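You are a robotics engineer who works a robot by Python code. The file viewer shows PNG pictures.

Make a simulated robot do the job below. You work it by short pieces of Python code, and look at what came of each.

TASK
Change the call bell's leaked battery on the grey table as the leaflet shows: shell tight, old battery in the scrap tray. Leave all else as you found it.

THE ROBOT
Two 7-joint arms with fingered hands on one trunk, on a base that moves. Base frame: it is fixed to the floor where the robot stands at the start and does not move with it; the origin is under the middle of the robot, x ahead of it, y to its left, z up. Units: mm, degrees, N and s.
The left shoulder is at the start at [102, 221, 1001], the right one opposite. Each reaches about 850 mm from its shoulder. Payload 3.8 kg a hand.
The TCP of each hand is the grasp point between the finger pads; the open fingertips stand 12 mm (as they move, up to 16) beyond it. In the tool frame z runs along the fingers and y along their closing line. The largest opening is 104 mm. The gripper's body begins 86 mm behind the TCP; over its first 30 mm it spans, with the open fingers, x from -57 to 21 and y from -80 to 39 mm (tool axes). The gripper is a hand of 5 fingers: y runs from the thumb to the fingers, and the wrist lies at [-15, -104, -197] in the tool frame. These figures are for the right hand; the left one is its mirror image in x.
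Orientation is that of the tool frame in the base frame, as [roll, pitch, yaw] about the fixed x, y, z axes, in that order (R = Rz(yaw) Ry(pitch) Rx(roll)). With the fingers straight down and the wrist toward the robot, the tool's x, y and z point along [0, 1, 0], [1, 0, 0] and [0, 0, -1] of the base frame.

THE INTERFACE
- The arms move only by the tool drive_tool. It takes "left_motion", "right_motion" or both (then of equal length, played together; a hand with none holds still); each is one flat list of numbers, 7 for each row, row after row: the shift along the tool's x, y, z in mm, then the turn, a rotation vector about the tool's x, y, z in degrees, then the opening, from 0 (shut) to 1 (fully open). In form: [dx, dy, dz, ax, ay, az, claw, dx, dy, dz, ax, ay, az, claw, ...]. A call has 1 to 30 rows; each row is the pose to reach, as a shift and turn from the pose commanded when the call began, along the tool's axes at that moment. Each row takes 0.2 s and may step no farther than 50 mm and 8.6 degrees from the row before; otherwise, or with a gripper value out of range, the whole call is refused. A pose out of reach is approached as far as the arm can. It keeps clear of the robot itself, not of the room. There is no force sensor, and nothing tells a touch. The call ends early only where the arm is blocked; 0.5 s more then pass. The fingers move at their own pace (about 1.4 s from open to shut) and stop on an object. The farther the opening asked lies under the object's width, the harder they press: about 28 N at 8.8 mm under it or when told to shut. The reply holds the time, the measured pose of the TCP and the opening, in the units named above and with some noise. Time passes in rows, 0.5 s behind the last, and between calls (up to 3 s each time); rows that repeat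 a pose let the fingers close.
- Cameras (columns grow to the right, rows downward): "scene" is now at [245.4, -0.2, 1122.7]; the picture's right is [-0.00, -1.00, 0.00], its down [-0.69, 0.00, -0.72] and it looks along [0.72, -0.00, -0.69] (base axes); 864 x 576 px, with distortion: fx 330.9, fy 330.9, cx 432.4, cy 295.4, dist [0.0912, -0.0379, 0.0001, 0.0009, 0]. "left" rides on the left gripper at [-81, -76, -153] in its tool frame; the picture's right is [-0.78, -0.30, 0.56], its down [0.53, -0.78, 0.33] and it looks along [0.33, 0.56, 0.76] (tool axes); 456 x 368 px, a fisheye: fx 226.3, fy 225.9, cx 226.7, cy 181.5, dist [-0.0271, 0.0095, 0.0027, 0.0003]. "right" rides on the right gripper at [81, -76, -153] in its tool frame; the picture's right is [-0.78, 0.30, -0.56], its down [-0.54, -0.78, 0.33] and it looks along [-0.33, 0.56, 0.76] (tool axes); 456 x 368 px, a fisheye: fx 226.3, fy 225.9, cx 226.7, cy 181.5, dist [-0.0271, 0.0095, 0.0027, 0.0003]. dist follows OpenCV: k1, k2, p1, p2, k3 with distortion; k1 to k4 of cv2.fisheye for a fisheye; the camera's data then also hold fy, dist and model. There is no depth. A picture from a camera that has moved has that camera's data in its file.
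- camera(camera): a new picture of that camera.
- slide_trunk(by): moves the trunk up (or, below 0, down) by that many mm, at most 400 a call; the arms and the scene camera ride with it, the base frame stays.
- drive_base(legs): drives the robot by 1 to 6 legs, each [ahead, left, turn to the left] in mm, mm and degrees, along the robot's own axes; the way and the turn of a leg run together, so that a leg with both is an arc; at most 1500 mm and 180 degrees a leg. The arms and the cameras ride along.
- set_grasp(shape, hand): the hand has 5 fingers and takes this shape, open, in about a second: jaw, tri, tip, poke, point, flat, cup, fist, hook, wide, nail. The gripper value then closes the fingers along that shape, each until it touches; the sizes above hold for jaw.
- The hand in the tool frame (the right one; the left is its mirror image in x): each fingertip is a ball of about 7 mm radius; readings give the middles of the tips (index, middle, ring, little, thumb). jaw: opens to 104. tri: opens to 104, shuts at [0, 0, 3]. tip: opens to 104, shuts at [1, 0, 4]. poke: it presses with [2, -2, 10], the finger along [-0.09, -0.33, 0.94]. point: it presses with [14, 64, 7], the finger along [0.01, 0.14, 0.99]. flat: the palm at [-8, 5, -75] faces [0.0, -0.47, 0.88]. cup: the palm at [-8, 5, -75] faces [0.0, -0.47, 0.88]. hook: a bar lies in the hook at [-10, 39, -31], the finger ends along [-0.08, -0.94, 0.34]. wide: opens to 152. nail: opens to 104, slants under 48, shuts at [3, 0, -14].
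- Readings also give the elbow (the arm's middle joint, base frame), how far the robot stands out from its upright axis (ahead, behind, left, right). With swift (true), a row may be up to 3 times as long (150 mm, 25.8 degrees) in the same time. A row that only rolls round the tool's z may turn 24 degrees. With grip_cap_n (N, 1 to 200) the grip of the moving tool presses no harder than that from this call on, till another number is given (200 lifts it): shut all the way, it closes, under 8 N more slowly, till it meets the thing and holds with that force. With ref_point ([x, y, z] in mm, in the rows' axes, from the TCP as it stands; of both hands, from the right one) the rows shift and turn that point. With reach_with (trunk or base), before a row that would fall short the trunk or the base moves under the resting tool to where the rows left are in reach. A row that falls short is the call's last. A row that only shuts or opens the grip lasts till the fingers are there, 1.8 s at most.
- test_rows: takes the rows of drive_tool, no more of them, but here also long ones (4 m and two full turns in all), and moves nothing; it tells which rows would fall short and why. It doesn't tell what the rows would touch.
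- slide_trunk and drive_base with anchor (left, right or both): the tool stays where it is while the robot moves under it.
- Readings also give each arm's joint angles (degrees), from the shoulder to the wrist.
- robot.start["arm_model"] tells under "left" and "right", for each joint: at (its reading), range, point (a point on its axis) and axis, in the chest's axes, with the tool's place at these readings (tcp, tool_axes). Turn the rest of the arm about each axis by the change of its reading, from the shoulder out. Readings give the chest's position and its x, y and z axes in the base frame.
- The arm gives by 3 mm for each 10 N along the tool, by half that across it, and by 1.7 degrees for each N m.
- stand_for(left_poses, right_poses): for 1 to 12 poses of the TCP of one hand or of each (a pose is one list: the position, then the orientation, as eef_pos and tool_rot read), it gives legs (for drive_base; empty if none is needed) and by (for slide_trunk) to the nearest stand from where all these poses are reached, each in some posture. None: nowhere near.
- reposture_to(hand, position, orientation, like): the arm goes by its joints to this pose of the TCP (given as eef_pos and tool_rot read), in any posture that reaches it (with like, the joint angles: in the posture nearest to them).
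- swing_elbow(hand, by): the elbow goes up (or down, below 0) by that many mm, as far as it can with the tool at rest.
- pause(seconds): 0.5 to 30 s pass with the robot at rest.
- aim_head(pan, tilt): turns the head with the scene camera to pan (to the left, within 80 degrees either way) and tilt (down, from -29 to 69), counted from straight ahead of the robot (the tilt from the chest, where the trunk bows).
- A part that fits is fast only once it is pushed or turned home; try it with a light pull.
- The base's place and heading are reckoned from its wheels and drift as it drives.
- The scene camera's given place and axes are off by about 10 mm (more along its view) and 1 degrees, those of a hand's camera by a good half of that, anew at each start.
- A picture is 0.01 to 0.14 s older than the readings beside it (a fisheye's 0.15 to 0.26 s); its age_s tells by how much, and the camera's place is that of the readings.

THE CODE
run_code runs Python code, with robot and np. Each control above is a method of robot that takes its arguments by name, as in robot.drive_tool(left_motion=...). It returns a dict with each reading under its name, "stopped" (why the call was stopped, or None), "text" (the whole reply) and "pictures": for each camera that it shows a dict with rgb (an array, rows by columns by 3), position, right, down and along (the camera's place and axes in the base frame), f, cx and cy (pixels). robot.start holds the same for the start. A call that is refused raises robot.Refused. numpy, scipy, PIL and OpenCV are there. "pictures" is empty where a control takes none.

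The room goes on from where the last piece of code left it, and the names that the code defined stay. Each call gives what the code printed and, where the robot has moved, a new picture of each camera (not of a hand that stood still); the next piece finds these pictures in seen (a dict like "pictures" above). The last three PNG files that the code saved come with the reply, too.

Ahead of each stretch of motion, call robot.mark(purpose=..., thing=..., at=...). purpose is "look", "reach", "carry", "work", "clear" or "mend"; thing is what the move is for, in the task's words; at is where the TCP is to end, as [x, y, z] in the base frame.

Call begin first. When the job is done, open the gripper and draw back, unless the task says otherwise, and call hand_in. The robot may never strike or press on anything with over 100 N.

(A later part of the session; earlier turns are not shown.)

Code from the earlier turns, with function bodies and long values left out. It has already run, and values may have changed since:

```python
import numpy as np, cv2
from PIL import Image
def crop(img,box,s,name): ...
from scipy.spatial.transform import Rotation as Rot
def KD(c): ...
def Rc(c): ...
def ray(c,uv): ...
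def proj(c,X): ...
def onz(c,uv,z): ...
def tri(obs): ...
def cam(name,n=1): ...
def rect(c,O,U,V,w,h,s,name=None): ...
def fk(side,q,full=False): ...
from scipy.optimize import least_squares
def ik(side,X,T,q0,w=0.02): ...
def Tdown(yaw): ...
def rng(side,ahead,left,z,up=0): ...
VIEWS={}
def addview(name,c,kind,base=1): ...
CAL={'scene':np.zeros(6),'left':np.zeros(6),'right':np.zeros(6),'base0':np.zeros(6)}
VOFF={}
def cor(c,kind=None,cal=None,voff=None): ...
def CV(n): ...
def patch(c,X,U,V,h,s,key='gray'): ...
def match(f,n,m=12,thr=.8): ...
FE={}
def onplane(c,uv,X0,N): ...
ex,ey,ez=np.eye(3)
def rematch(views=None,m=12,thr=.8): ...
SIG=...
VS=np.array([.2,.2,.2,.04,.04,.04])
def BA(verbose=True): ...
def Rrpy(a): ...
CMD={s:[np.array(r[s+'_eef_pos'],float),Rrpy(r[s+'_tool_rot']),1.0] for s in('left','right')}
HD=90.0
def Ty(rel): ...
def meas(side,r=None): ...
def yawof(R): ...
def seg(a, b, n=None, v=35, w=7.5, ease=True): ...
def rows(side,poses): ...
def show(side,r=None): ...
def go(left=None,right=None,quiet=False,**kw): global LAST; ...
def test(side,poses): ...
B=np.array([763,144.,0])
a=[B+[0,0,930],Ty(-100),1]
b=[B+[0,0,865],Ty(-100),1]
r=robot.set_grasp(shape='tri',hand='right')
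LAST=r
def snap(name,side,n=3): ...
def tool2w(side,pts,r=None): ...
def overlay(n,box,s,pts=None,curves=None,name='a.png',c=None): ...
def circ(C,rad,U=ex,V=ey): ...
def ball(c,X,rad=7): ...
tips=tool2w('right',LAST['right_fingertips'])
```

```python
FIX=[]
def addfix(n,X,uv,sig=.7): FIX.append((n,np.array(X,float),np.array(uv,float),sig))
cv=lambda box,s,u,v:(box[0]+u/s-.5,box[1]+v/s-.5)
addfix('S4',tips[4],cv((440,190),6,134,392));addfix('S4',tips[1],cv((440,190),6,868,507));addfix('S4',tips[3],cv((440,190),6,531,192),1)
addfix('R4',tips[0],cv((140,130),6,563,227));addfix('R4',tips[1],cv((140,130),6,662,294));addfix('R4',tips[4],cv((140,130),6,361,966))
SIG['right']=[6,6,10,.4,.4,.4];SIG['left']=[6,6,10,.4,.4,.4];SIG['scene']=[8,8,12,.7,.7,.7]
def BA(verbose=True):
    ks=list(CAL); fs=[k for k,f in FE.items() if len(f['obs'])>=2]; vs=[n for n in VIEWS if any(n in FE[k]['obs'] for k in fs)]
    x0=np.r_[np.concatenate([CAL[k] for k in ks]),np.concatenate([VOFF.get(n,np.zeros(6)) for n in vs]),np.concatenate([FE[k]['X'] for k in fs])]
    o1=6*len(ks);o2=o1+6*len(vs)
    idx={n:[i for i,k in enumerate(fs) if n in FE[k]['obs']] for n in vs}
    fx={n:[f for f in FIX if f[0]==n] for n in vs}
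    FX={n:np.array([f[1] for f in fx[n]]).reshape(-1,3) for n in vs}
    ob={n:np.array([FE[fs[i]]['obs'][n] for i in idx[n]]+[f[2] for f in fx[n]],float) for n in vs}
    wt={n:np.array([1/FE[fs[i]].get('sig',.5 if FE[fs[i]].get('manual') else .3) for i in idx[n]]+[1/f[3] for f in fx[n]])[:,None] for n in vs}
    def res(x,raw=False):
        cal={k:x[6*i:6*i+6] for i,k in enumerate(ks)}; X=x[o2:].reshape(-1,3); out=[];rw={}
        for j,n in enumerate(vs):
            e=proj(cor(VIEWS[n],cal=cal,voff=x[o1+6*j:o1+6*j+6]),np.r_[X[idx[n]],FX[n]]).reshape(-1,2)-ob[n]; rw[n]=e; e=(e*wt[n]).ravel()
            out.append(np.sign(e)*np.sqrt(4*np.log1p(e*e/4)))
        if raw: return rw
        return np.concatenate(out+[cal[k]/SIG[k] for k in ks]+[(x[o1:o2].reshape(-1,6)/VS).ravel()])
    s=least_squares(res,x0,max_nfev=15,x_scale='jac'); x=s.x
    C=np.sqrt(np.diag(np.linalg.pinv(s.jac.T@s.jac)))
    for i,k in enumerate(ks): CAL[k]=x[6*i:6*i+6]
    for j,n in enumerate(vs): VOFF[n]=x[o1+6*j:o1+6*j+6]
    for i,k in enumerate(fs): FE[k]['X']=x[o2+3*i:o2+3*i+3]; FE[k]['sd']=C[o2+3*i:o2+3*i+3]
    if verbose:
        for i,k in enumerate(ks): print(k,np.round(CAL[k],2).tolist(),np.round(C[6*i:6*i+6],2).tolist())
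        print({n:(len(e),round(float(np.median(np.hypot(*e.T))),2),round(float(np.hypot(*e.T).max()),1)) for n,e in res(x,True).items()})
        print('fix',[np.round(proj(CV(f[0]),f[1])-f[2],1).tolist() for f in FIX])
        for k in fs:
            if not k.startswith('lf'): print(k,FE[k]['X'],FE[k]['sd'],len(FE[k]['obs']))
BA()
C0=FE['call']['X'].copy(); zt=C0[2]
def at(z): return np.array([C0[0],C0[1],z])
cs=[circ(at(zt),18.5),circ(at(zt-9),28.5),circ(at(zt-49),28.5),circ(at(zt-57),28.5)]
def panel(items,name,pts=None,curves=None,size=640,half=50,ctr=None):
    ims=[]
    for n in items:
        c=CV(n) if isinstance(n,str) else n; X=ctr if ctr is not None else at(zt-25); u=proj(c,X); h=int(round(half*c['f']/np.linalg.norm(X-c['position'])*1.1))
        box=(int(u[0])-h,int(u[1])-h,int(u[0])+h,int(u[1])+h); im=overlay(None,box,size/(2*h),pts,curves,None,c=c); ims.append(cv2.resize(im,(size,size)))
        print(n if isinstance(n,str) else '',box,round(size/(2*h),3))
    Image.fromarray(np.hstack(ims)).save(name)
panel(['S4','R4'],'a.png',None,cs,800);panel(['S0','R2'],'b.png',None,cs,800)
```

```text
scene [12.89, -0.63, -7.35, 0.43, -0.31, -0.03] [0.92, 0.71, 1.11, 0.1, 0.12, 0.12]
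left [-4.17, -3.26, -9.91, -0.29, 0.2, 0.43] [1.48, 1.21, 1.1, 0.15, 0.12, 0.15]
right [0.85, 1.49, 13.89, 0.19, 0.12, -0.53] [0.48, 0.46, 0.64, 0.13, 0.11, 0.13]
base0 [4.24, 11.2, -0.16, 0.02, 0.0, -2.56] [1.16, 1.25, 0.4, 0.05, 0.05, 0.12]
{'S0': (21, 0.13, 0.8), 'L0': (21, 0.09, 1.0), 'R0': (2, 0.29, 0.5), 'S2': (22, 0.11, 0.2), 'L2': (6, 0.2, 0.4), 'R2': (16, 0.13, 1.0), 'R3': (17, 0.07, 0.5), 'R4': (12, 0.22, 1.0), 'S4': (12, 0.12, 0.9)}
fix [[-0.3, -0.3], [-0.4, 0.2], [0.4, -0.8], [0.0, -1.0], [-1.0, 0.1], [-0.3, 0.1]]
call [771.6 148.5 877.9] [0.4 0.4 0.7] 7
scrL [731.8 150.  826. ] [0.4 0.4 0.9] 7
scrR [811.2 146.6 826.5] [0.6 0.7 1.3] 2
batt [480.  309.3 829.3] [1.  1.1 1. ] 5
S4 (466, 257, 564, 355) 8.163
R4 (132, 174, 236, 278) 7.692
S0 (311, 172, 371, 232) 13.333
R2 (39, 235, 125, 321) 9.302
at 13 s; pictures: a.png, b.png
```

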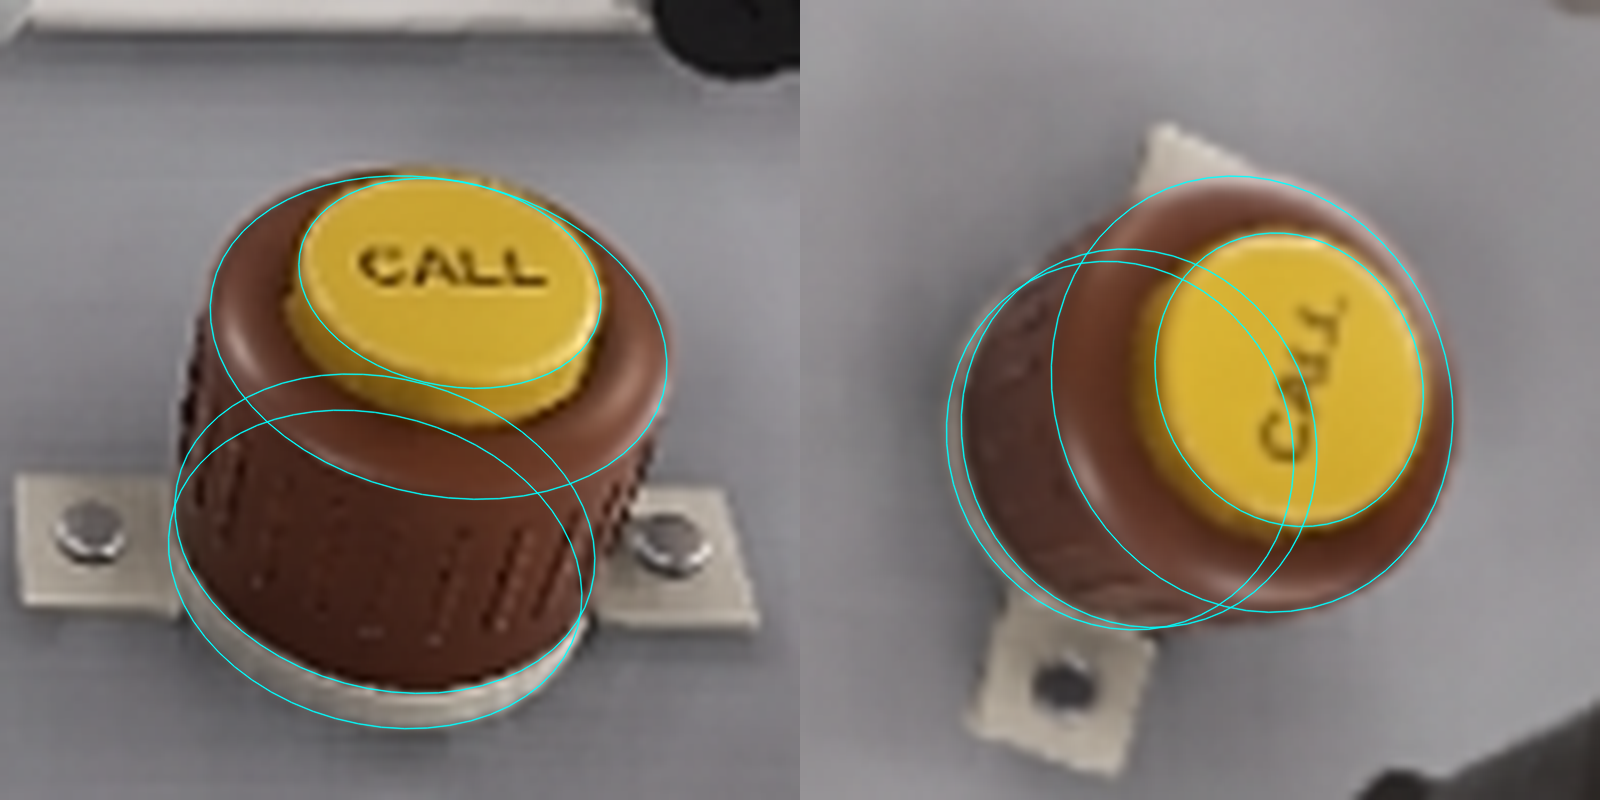

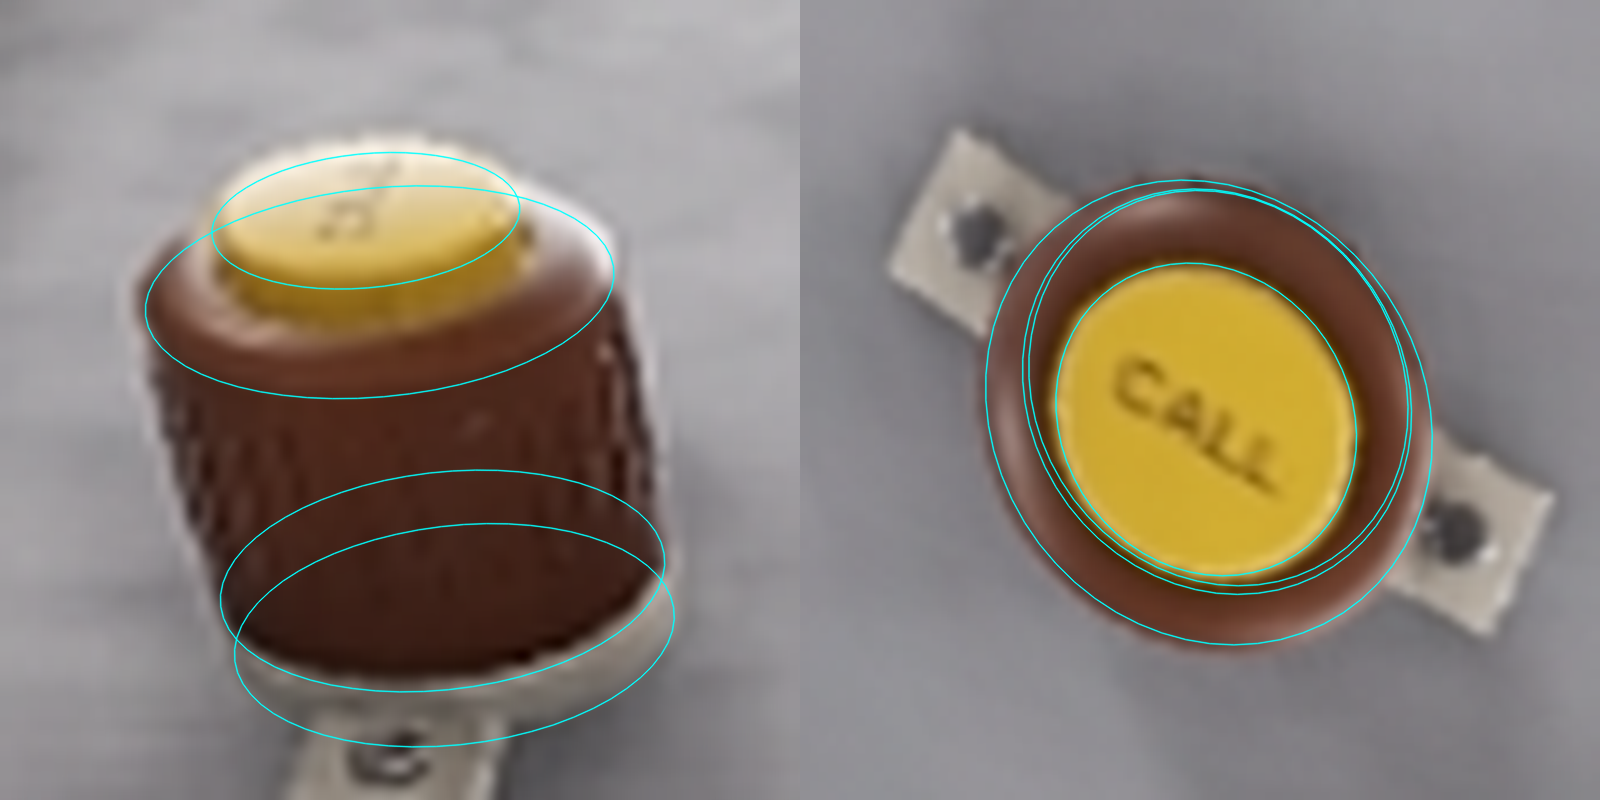

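```python
p,R=meas('right'); c=CV('S4')
for nm,uv in [('knuckle low',(695,458)),('knuckle2 low',(530,382)),('ring knuckle',(765,447))]:
    for xt in (-25,-38):
        X=onplane(c,cv((440,190),6,*uv),p+R[:,0]*xt,R[:,0]); print(nm,xt,R.T@(X-p))
```

```text
knuckle low -25 [-25.   23.8 -15.3]
knuckle low -38 [-38.   20.1 -26. ]
knuckle2 low -25 [-25.   -0.1 -25.6]
knuckle2 low -38 [-38.   -2.5 -35.7]
ring knuckle -25 [-25.   32.  -18.4]
ring knuckle -38 [-38.   27.8 -29. ]
at 13 s; pictures: none, as the robot has not moved
```

```python
KN=[k for k in robot.start]+["right joints allow a turn about the tool's z of","left joints allow a turn about the tool's z of"]
def go(left=None,right=None,quiet=False,**kw):
    global LAST
    ps={k:list(v) for k,v in(('left',left),('right',right)) if v}
    n=max(len(v) for v in ps.values())
    for v in ps.values(): v+= [v[-1]]*(n-len(v))
    r=robot.drive_tool(**{k+'_motion':rows(k,v) for k,v in ps.items()},**kw); LAST=r
    for k,v in ps.items(): CMD[k]=[np.array(v[-1][0],float),v[-1][1],v[-1][2]]
    extra={k:r[k] for k in r if k not in KN}
    if r['stopped'] or extra: print('!!',r['stopped'],extra)
    if not quiet:
        for k in ps: show(k)
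    return r
def W(p,yaw,g): return [np.array(p,float),Ty(yaw),g]
def grip(side,g): return [[CMD[side][0],CMD[side][1],g]]
C0=np.array([771.6,148.4,0])
robot.mark(purpose='reach',thing='shell',at=[771.6,148.4,858])
a=W(at(895),-100,.8); b=W(at(858),-100,.74)
go(right=seg(CMD['right'],a,n=2,ease=False)+seg(a,b,n=3))
snap('R5','right')
go(right=grip('right',0))
print(LAST['right_fingertips'])
snap('R5g','right');snap('S5g','scene')
panel(['S5g','R5','R5g'],'a.png',None,None,600,half=65)
```

```text
right t 14.7 pos [771.4 148.9 857.4] yaw -99.9 | err [-0.2  0.5 -0.6] [-0.  -0.1  0.1] | w 75.0 q [144, 16, -120, 100, -65, 106, -11]
right t 16.5 pos [771.3 149.2 857.7] yaw -99.9 | err [-0.3  0.8 -0.3] [-0.  -0.   0.1] | w 44.5 q [144, 16, -120, 100, -65, 106, -12]
[[8.5, 31.5, 3.4], [-9.3, 33.2, 4.5], [-24.8, -7.3, -60.9], [-35.8, -7.0, -66.1], [0.0, -32.0, 2.9]]
S5g (452, 244, 578, 370) 4.762
R5 (133, 134, 313, 314) 3.333
R5g (133, 134, 313, 314) 3.333
at 16 s; pictures: scene, right, a.png
```

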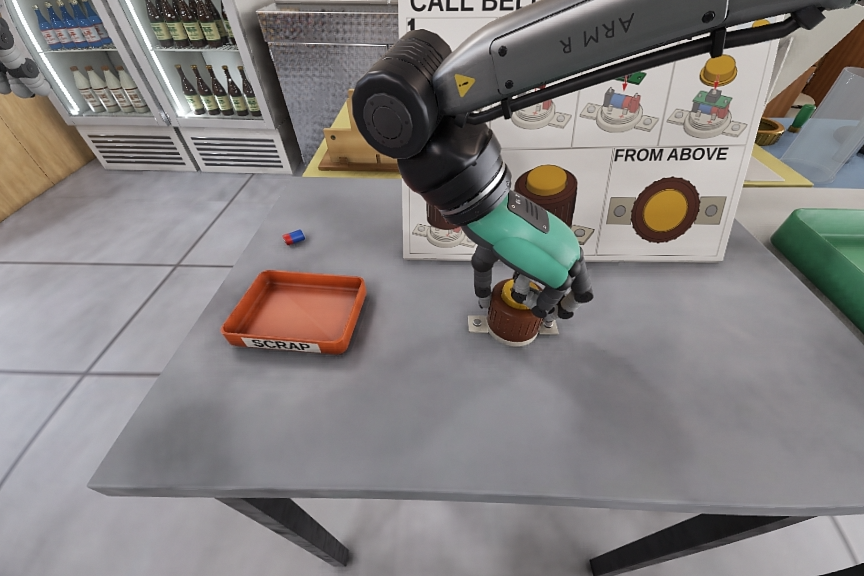

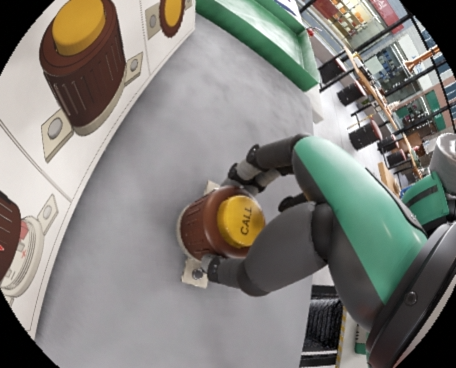

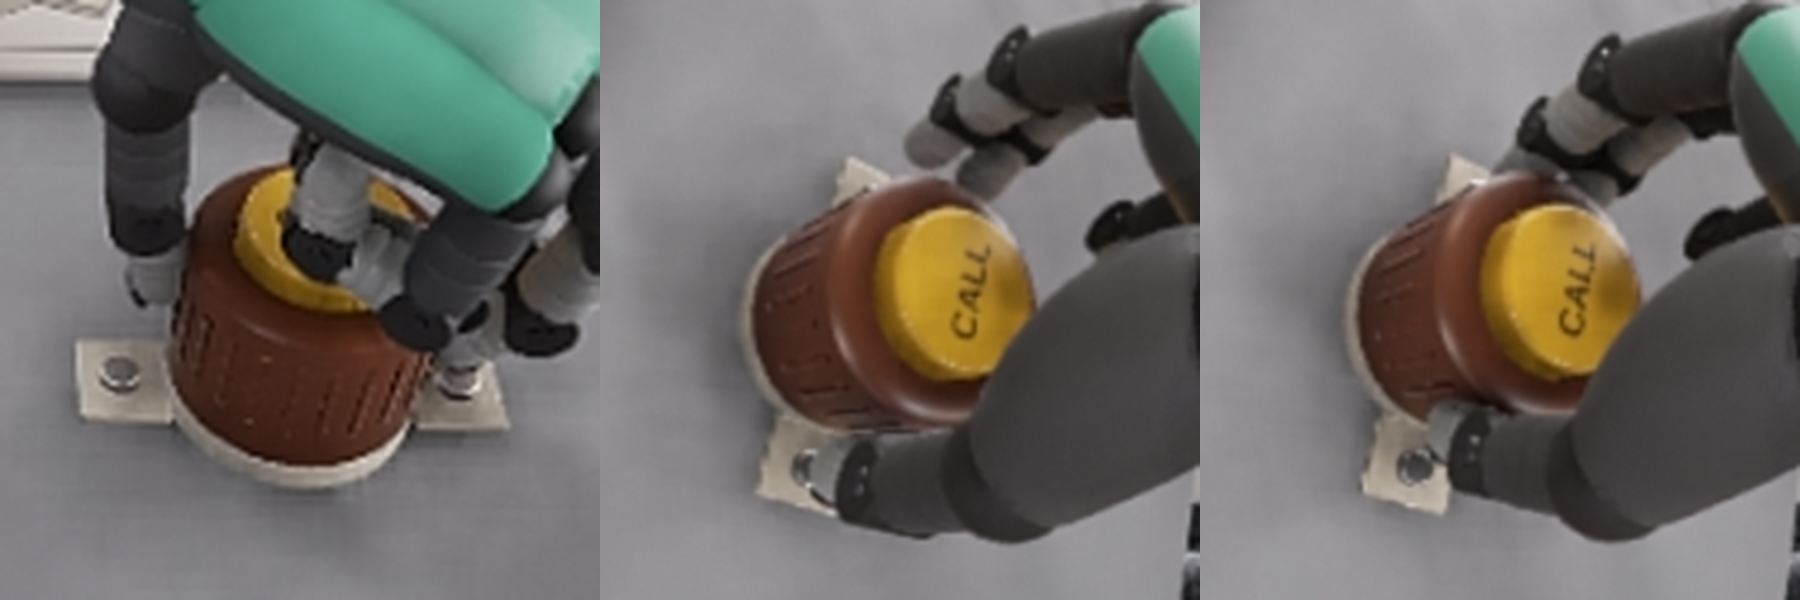

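```python
robot.mark(purpose='work',thing='shell (unscrew)',at=[771.6,148.4,858])
go(right=seg(CMD['right'],W(at(858),-55,0),n=6))
print(LAST['right_fingertips'])
snap('R6','right');snap('S6','scene')
panel(['S6','R5g','R6'],'a.png',None,None,600,half=55)
```

```text
right t 18.2 pos [770.6 148.9 859.1] yaw -54.8 | err [-1.   0.5  1.1] [0.1 0.1 0.2] | w 43.3 q [150, 25, -118, 120, -86, 94, -42]
[[9.0, 30.8, 4.2], [-8.8, 31.6, 4.0], [-25.2, -4.8, -66.3], [-37.3, -6.0, -71.1], [-0.9, -33.8, 3.5]]
S6 (462, 251, 570, 359) 5.556
R5g (147, 148, 299, 300) 3.947
R6 (146, 151, 298, 303) 3.947
at 18 s; pictures: scene, right, a.png
```

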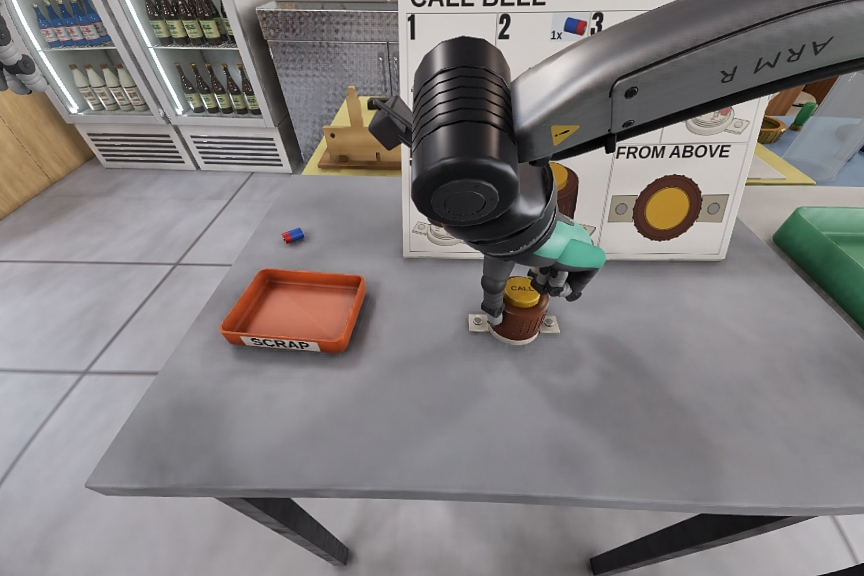

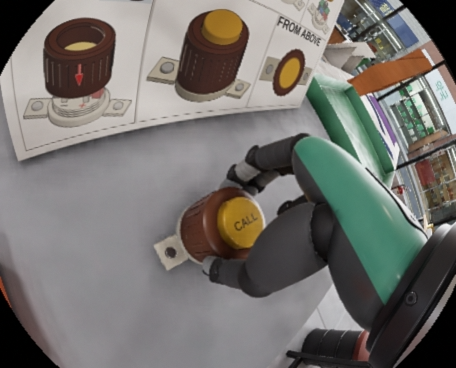

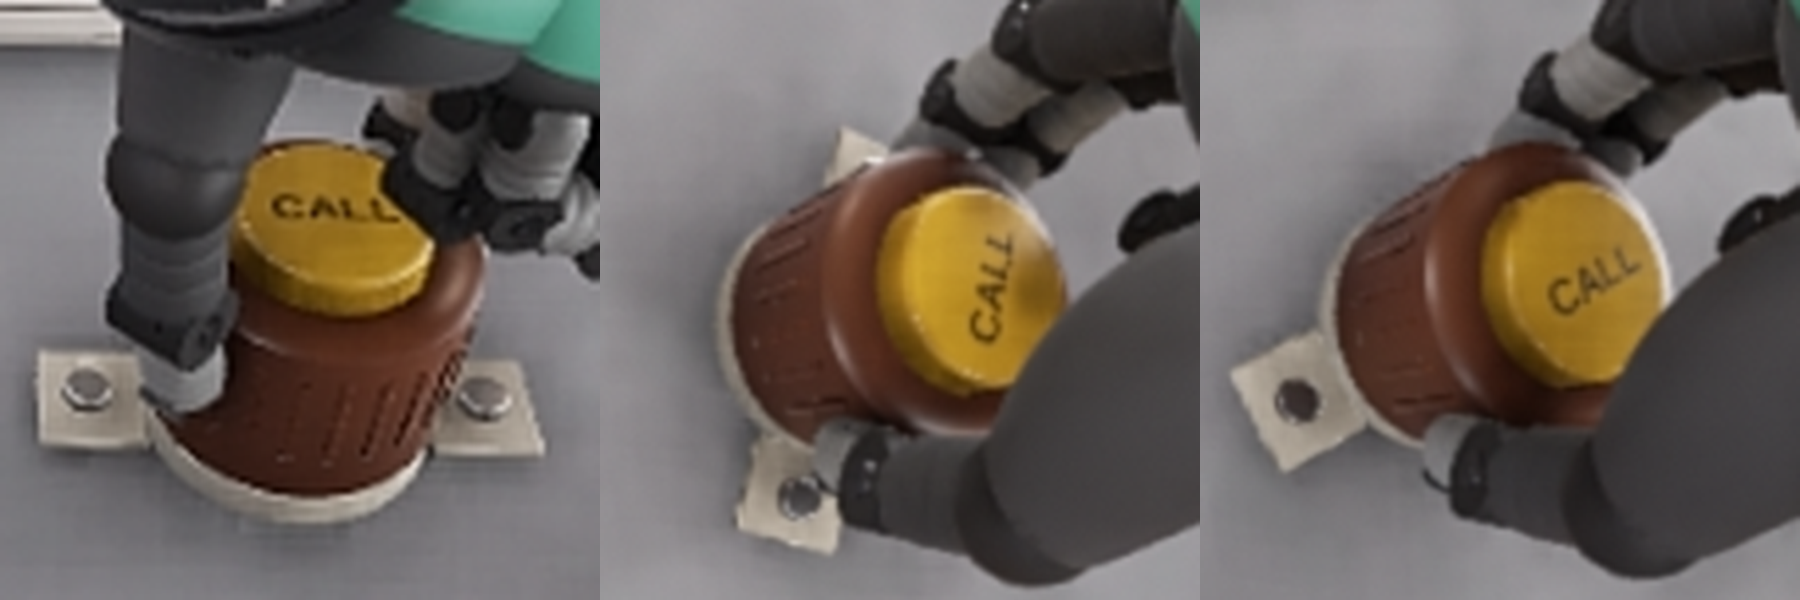

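```python
go(right=seg(CMD['right'],W(at(859.5),45,0),n=10))
print(LAST['right_fingertips'],LAST["right joints allow a turn about the tool's z of"])
snap('R7','right');snap('S7','scene')
panel(['S2','S7','R7'],'a.png',None,None,600,half=55)
```

```text
right t 20.8 pos [770.6 146.6 858.5] yaw 45.2 | err [-1.  -1.8 -1. ] [ 0.4 -0.3  0.2] | w 42.8 q [143, 62, -116, 130, -89, 49, -157]
[[10.6, 30.7, 3.7], [-8.8, 31.6, 4.0], [-25.2, -4.8, -66.3], [-37.3, -6.0, -71.1], [-0.7, -33.1, 2.5]] [340.0, -10.0]
S2 (462, 252, 570, 360) 5.556
S7 (462, 254, 568, 360) 5.66
R7 (147, 152, 299, 304) 3.947
at 21 s; pictures: scene, right, a.png
```

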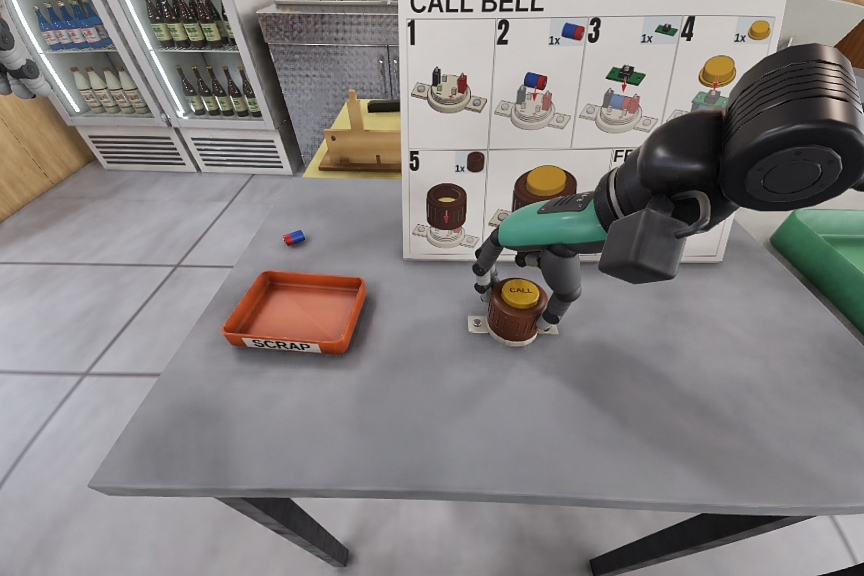

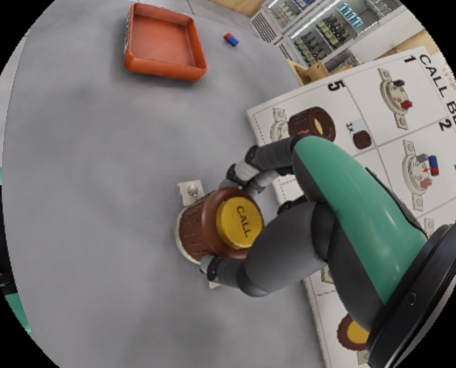

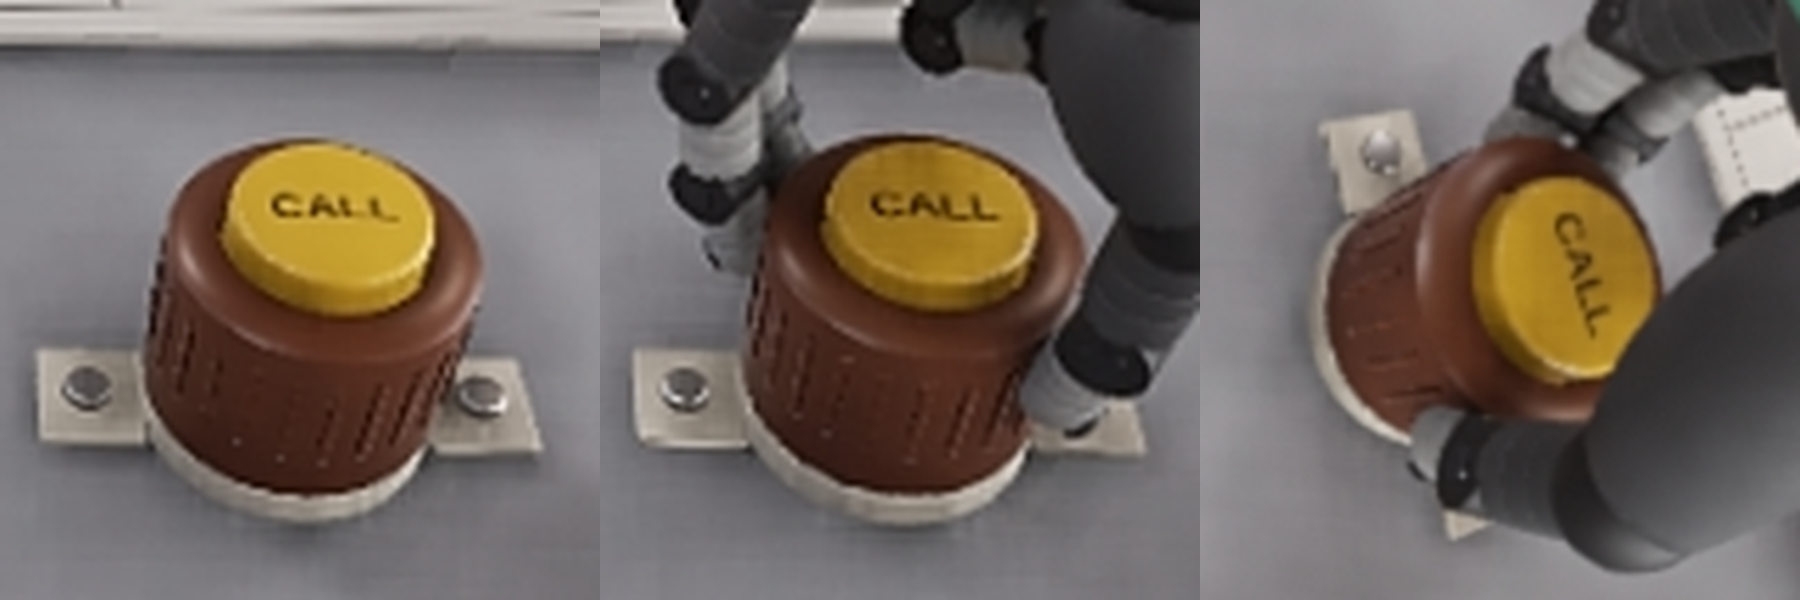

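```python
C0=np.array([771.2,148.0,0])
def roll(a,yaw0,yaw1,z1,g,n):
    out=[]
    for i in range(1,n+1):
        t=i/n;u=.6*t+.4*(3*t*t-2*t**3); p=a[0]+(at(z1)-a[0])*u; out.append(W(p,yaw0+(yaw1-yaw0)*u,g))
    return out
def regrip(y0,y1,z):
    go(right=grip('right',.72),quiet=True)
    go(right=roll(CMD['right'],y0,y1,z,.72,int(np.ceil(abs(y1-y0)/17))),quiet=True)
    go(right=grip('right',0))
test('right',[W(at(859),y,.72) for y in range(30,-111,-20)])
regrip(45,-100,859)
go(right=roll(CMD['right'],-100,45,863,0,12))
print(LAST['right_fingertips'])
snap('R8','right');snap('S8','scene')
panel(['S7','S8','R8'],'a.png',None,None,600,half=55)
```

```text
every row is in reach
right fingertips at the last pose, as now bent (base frame): [[803.0, 146.0, 855.0], [798.0, 128.0, 855.0], [758.0, 125.0, 925.0], [753.0, 115.0, 930.0], [740.0, 159.0, 856.0]]
right t 26.2 pos [770.8 148.1 859.3] yaw -99.9 | err [-0.4  0.1  0.3] [-0.  -0.   0.1] | w 49.8 q [145, 16, -119, 101, -65, 106, -11]
right t 29.1 pos [771.5 148.1 861.1] yaw 45.1 | err [ 0.3  0.1 -1.9] [-0.1  0.2  0.1] | w 43.4 q [144, 62, -116, 129, -88, 50, -157]
[[8.6, 31.2, 4.0], [-8.7, 32.2, 3.7], [-25.0, -4.7, -65.6], [-36.8, -6.1, -70.4], [0.6, -32.9, 3.2]]
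S7 (461, 253, 569, 361) 5.556
S8 (461, 252, 569, 360) 5.556
R8 (143, 151, 293, 301) 4.0
at 29 s; pictures: scene, a.png
```

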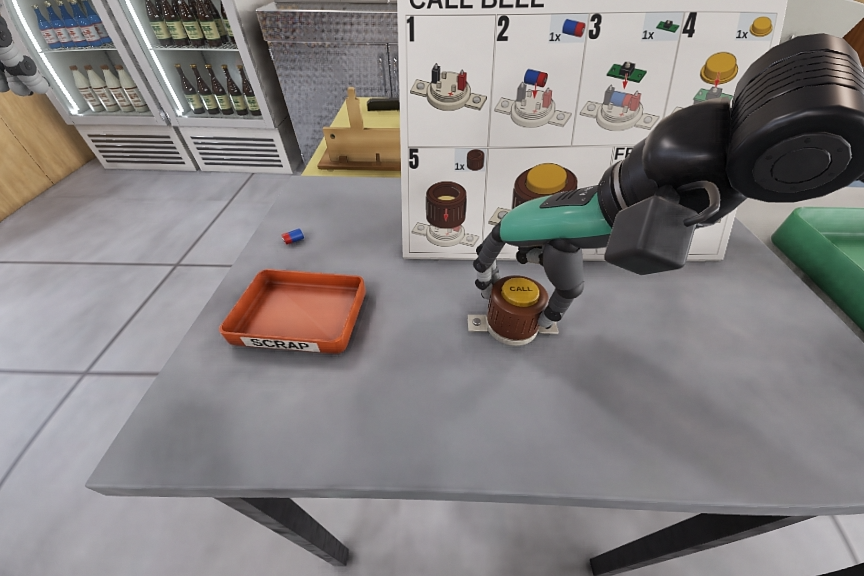

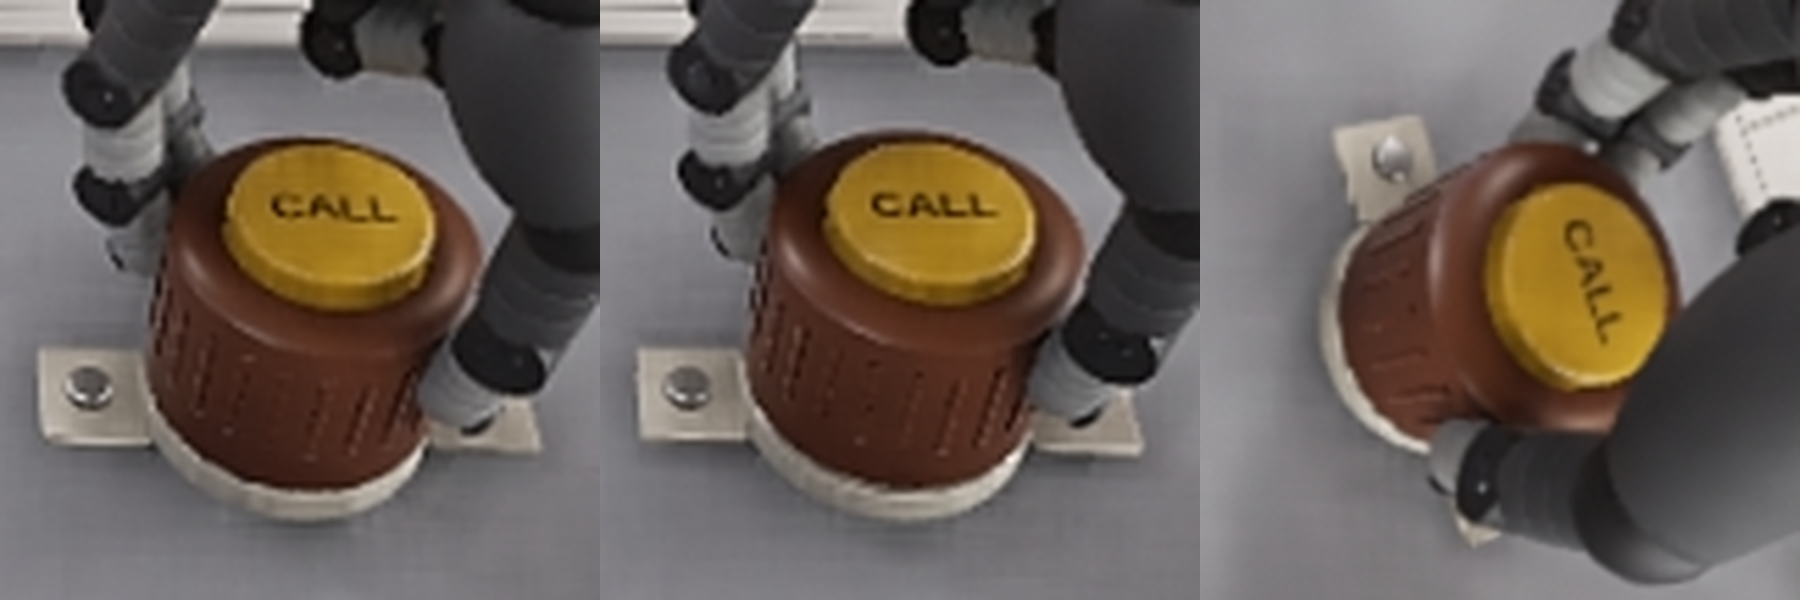

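```python
regrip(45,-100,860)
go(right=roll(CMD['right'],-100,45,865,0,12))
print(LAST['right_fingertips'])
snap('R9','right');snap('S9','scene')
panel(['S8','S9','R9'],'a.png',None,None,600,half=55)
```

```text
right t 34.6 pos [771.1 145.8 859.8] yaw -100.0 | err [-0.1 -2.2 -0.2] [ 0.1 -0.  -0. ] | w 51.7 q [145, 16, -120, 101, -65, 105, -11]
right t 37.5 pos [772.9 147.8 862.2] yaw 45.0 | err [ 1.7 -0.2 -2.8] [ 0.1 -0.1  0. ] | w 43.5 q [145, 62, -117, 130, -87, 49, -157]
[[7.5, 32.0, 4.3], [-9.4, 30.4, 3.8], [-25.3, -4.9, -65.7], [-36.8, -5.3, -70.9], [-0.2, -33.5, 3.5]]
S8 (461, 252, 569, 360) 5.556
S9 (462, 251, 570, 359) 5.556
R9 (144, 150, 294, 300) 4.0
at 38 s; pictures: scene, a.png
```

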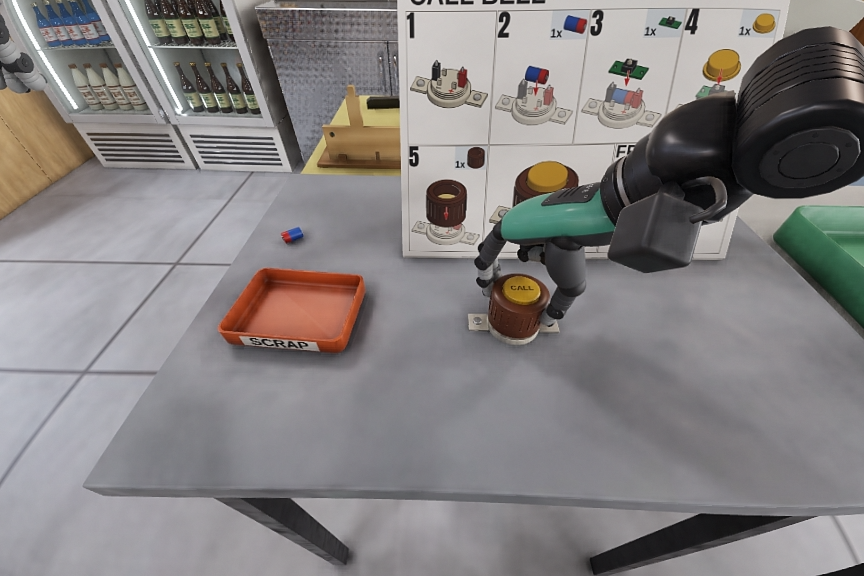

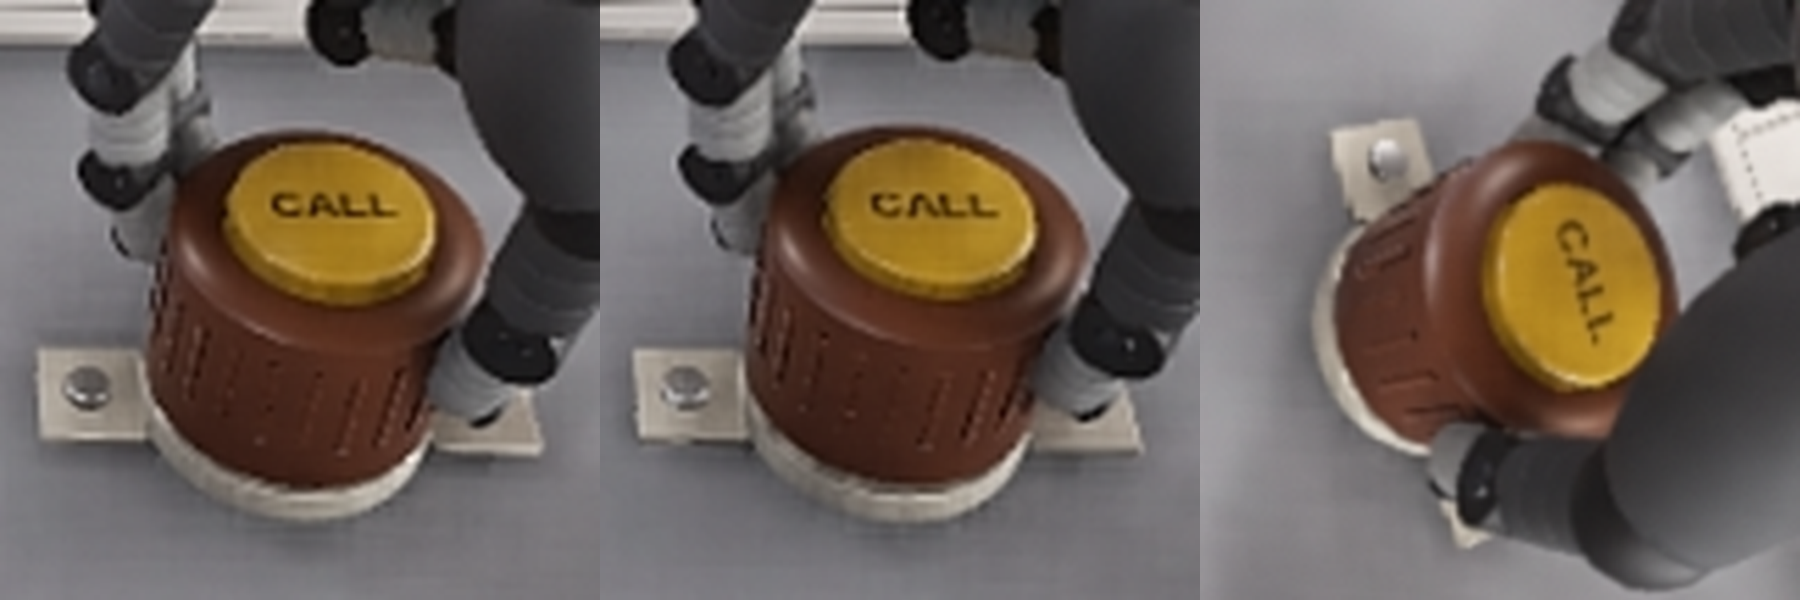

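```python
regrip(45,-100,861)
go(right=roll(CMD['right'],-100,-28,864.5,0,6))
snap('R10a','right',1)
go(right=roll(CMD['right'],-28,45,866,0,6))
print(LAST['right_fingertips'])
snap('R10','right');snap('S10','scene')
panel(['S9','S10','R10'],'a.png',None,None,600,half=55)
```

```text
right t 43.4 pos [771.  146.6 861.3] yaw -100.0 | err [-0.2 -1.4  0.3] [ 0.   0.1 -0. ] | w 45.1 q [146, 16, -120, 101, -64, 105, -12]
right t 45.0 pos [771.8 147.1 861.4] yaw -27.9 | err [ 0.6 -0.9 -3.1] [ 0.1 -0.   0.1] | w 44.2 q [149, 37, -116, 130, -100, 86, -64]
right t 46.7 pos [772.6 148.8 863.5] yaw 44.9 | err [ 1.4  0.8 -2.5] [-0.1 -0.1 -0.1] | w 42.6 q [145, 62, -116, 129, -87, 50, -157]
[[8.9, 31.7, 4.2], [-9.6, 31.2, 3.9], [-25.6, -4.5, -66.3], [-36.4, -5.1, -71.4], [-0.7, -33.5, 3.4]]
S9 (462, 251, 570, 359) 5.556
S10 (461, 252, 569, 360) 5.556
R10 (141, 150, 291, 300) 4.0
at 47 s; pictures: scene, a.png
```

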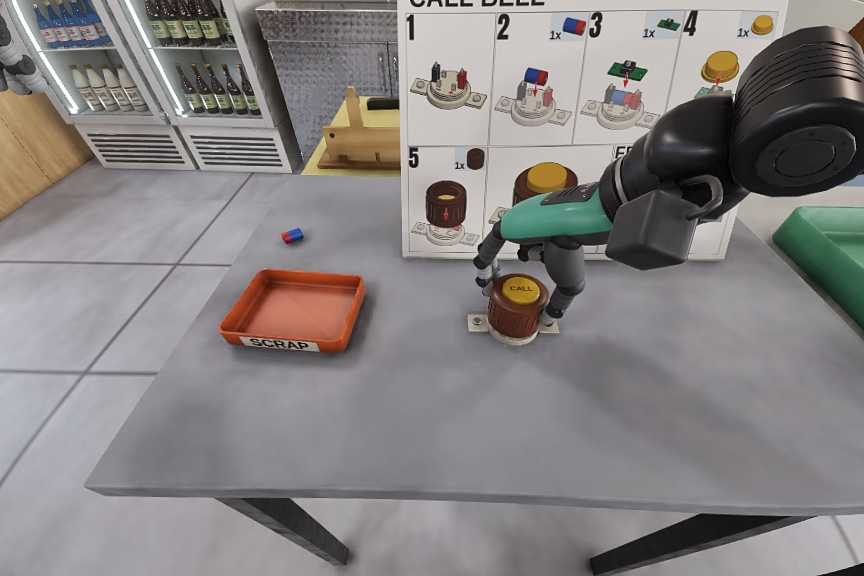

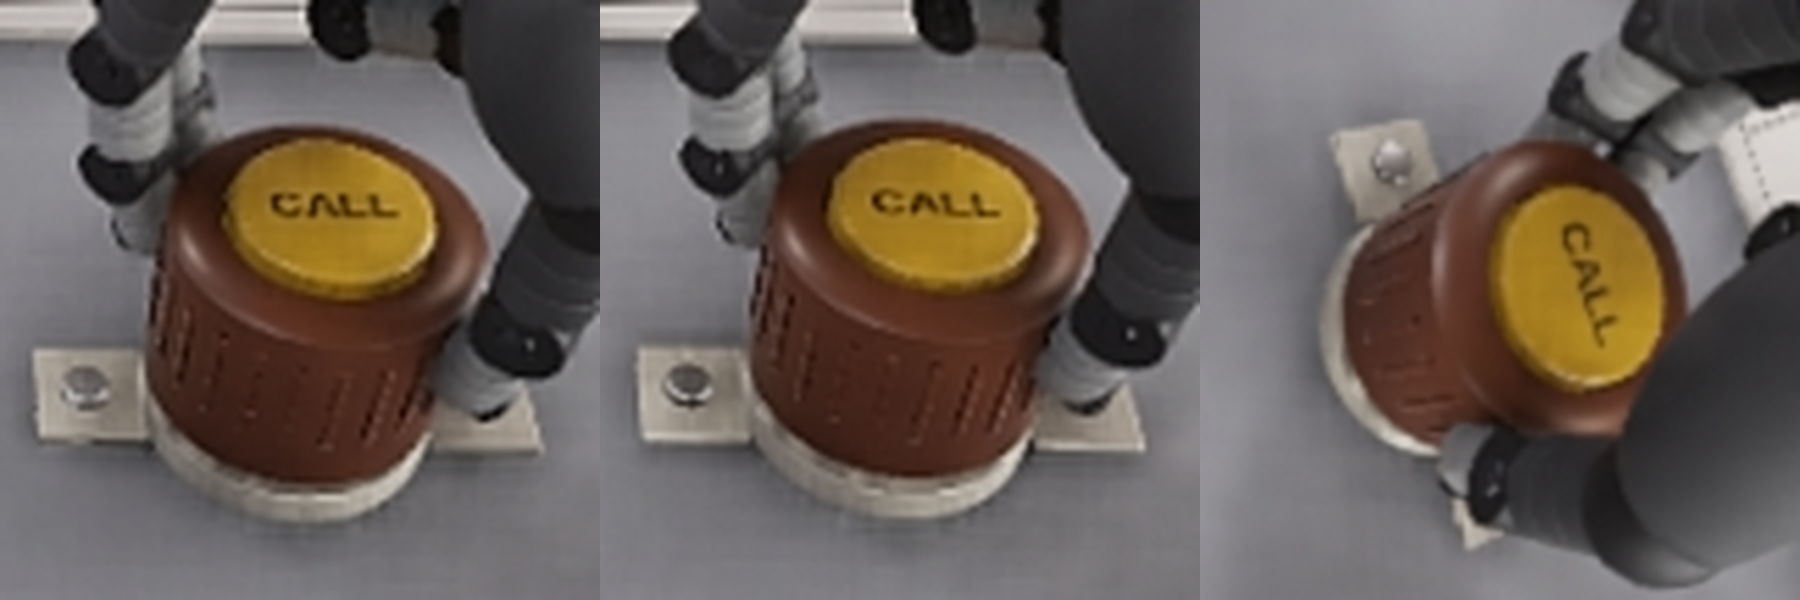

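```python
regrip(45,-100,862)
go(right=roll(CMD['right'],-100,-28,866,0,6))
if meas('right')[0][2]-866<-1.5:
    go(right=roll(CMD['right'],-28,50,867.5,0,6))
print(LAST['right_fingertips'])
snap('R11','right');snap('S11','scene')
panel(['S10','S11','R11'],'a.png',None,None,600,half=55)
```

```text
right t 52.7 pos [770.3 147.7 862.2] yaw -99.8 | err [-0.9 -0.3  0.2] [ 0.2 -0.1  0.2] | w 44.2 q [146, 16, -120, 101, -64, 105, -12]
right t 54.5 pos [771.7 146.9 863.5] yaw -28.0 | err [ 0.5 -1.1 -2.5] [-0.  -0.2  0. ] | w 43.7 q [150, 36, -116, 129, -99, 86, -65]
right t 56.6 pos [770.2 146.2 866.6] yaw 49.9 | err [-1.  -1.8 -0.9] [ 0.2 -0.2 -0.1] | w 42.8 q [144, 62, -114, 128, -83, 50, -165]
[[9.8, 32.1, 5.0], [-8.2, 32.4, 4.2], [-25.0, -4.8, -65.4], [-37.0, -5.0, -70.6], [-0.8, -32.9, 3.4]]
S10 (461, 252, 569, 360) 5.556
S11 (462, 251, 570, 359) 5.556
R11 (142, 155, 290, 303) 4.054
at 57 s; pictures: scene, right, a.png
```

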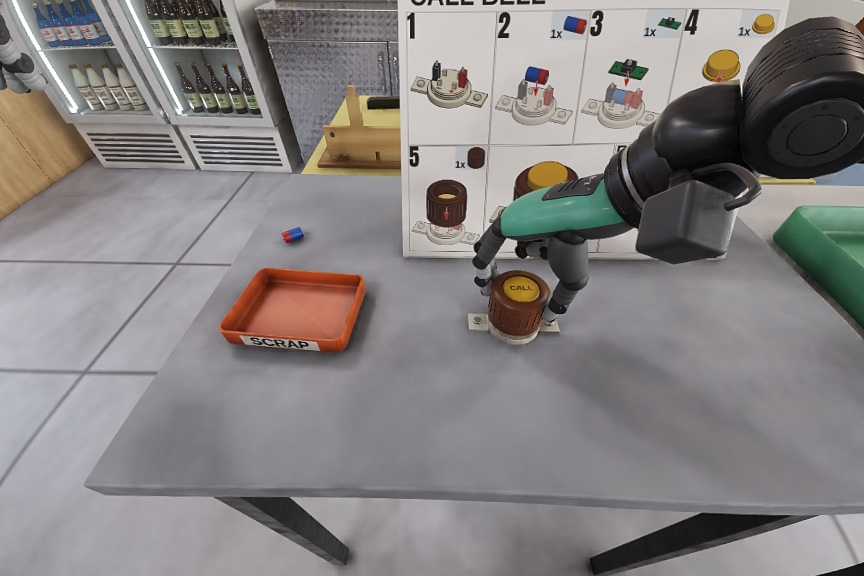

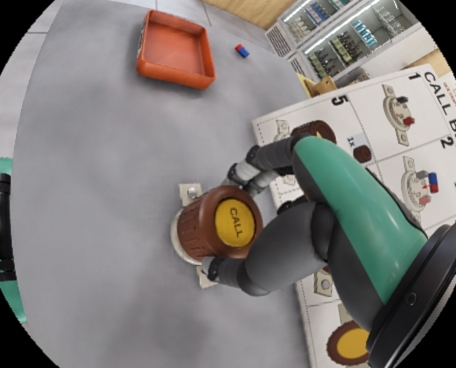

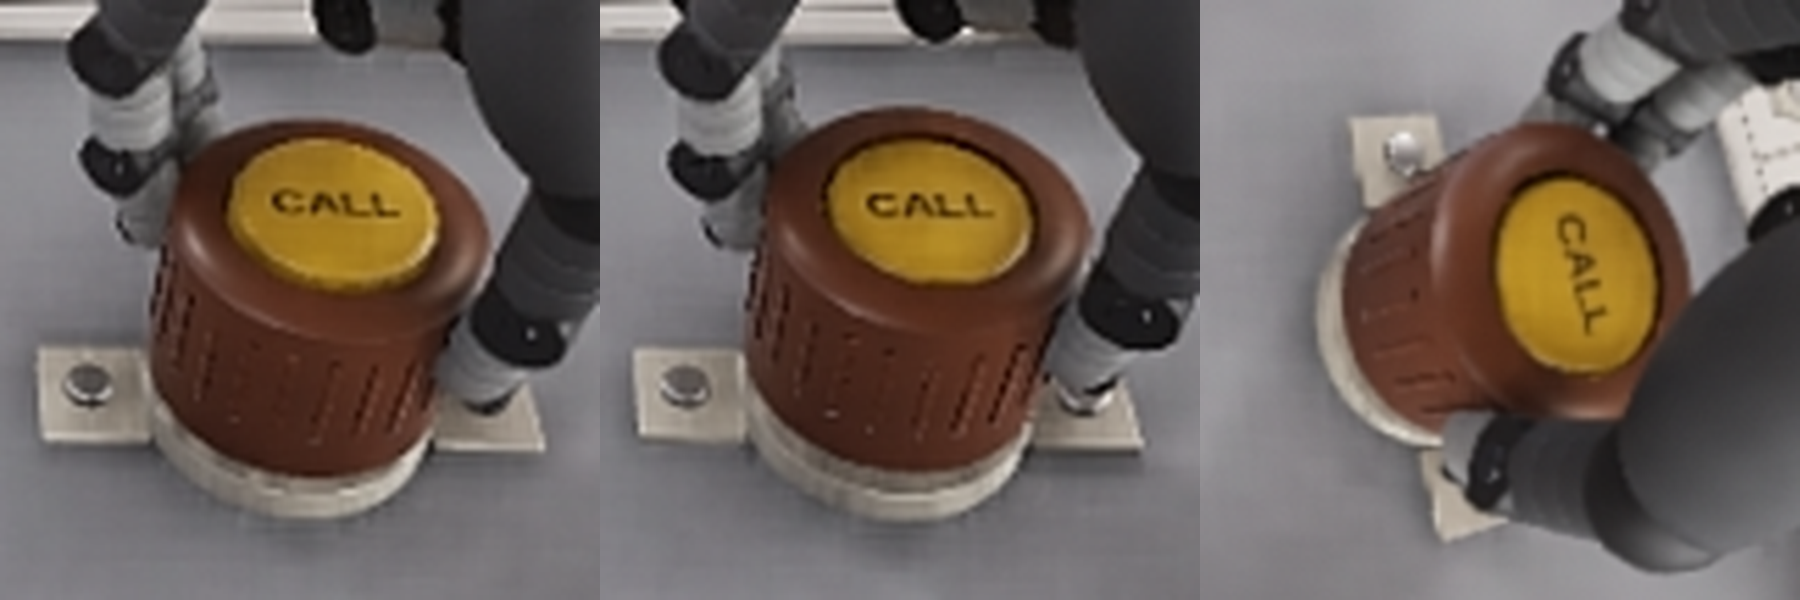

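```python
robot.mark(purpose='carry',thing='shell',at=[900,150,851])
C0=np.array([771.6,148.6,0])
go(right=seg(CMD['right'],W(at(875),50,0),n=3))
e=meas('right')[0][2]-875
snap('R12','right');snap('S12','scene')
if e>-2:
    go(right=seg(CMD['right'],W(at(925),50,0),n=8))
    snap('R13','right');snap('S13','scene')
    panel(['S12','S13','R13'],'a.png',None,None,600,half=65,ctr=at(865))
else: panel(['S12','R12'],'a.png',None,None,600,half=65)
```

```text
right t 58.0 pos [770.7 147.9 875.8] yaw 49.9 | err [-0.9 -0.7  0.8] [ 0.2 -0.2 -0.1] | w 43.2 q [144, 62, -114, 128, -82, 51, -166]
right t 59.9 pos [770.9 147.4 925.6] yaw 49.9 | err [-0.7 -1.2  0.6] [ 0.2 -0.2 -0.1] | w 43.2 q [147, 61, -109, 124, -74, 56, -168]
S12 (453, 232, 583, 362) 4.615
S13 (453, 233, 583, 363) 4.615
R13 (119, 165, 261, 307) 4.225
at 60 s; pictures: scene, right, a.png
```

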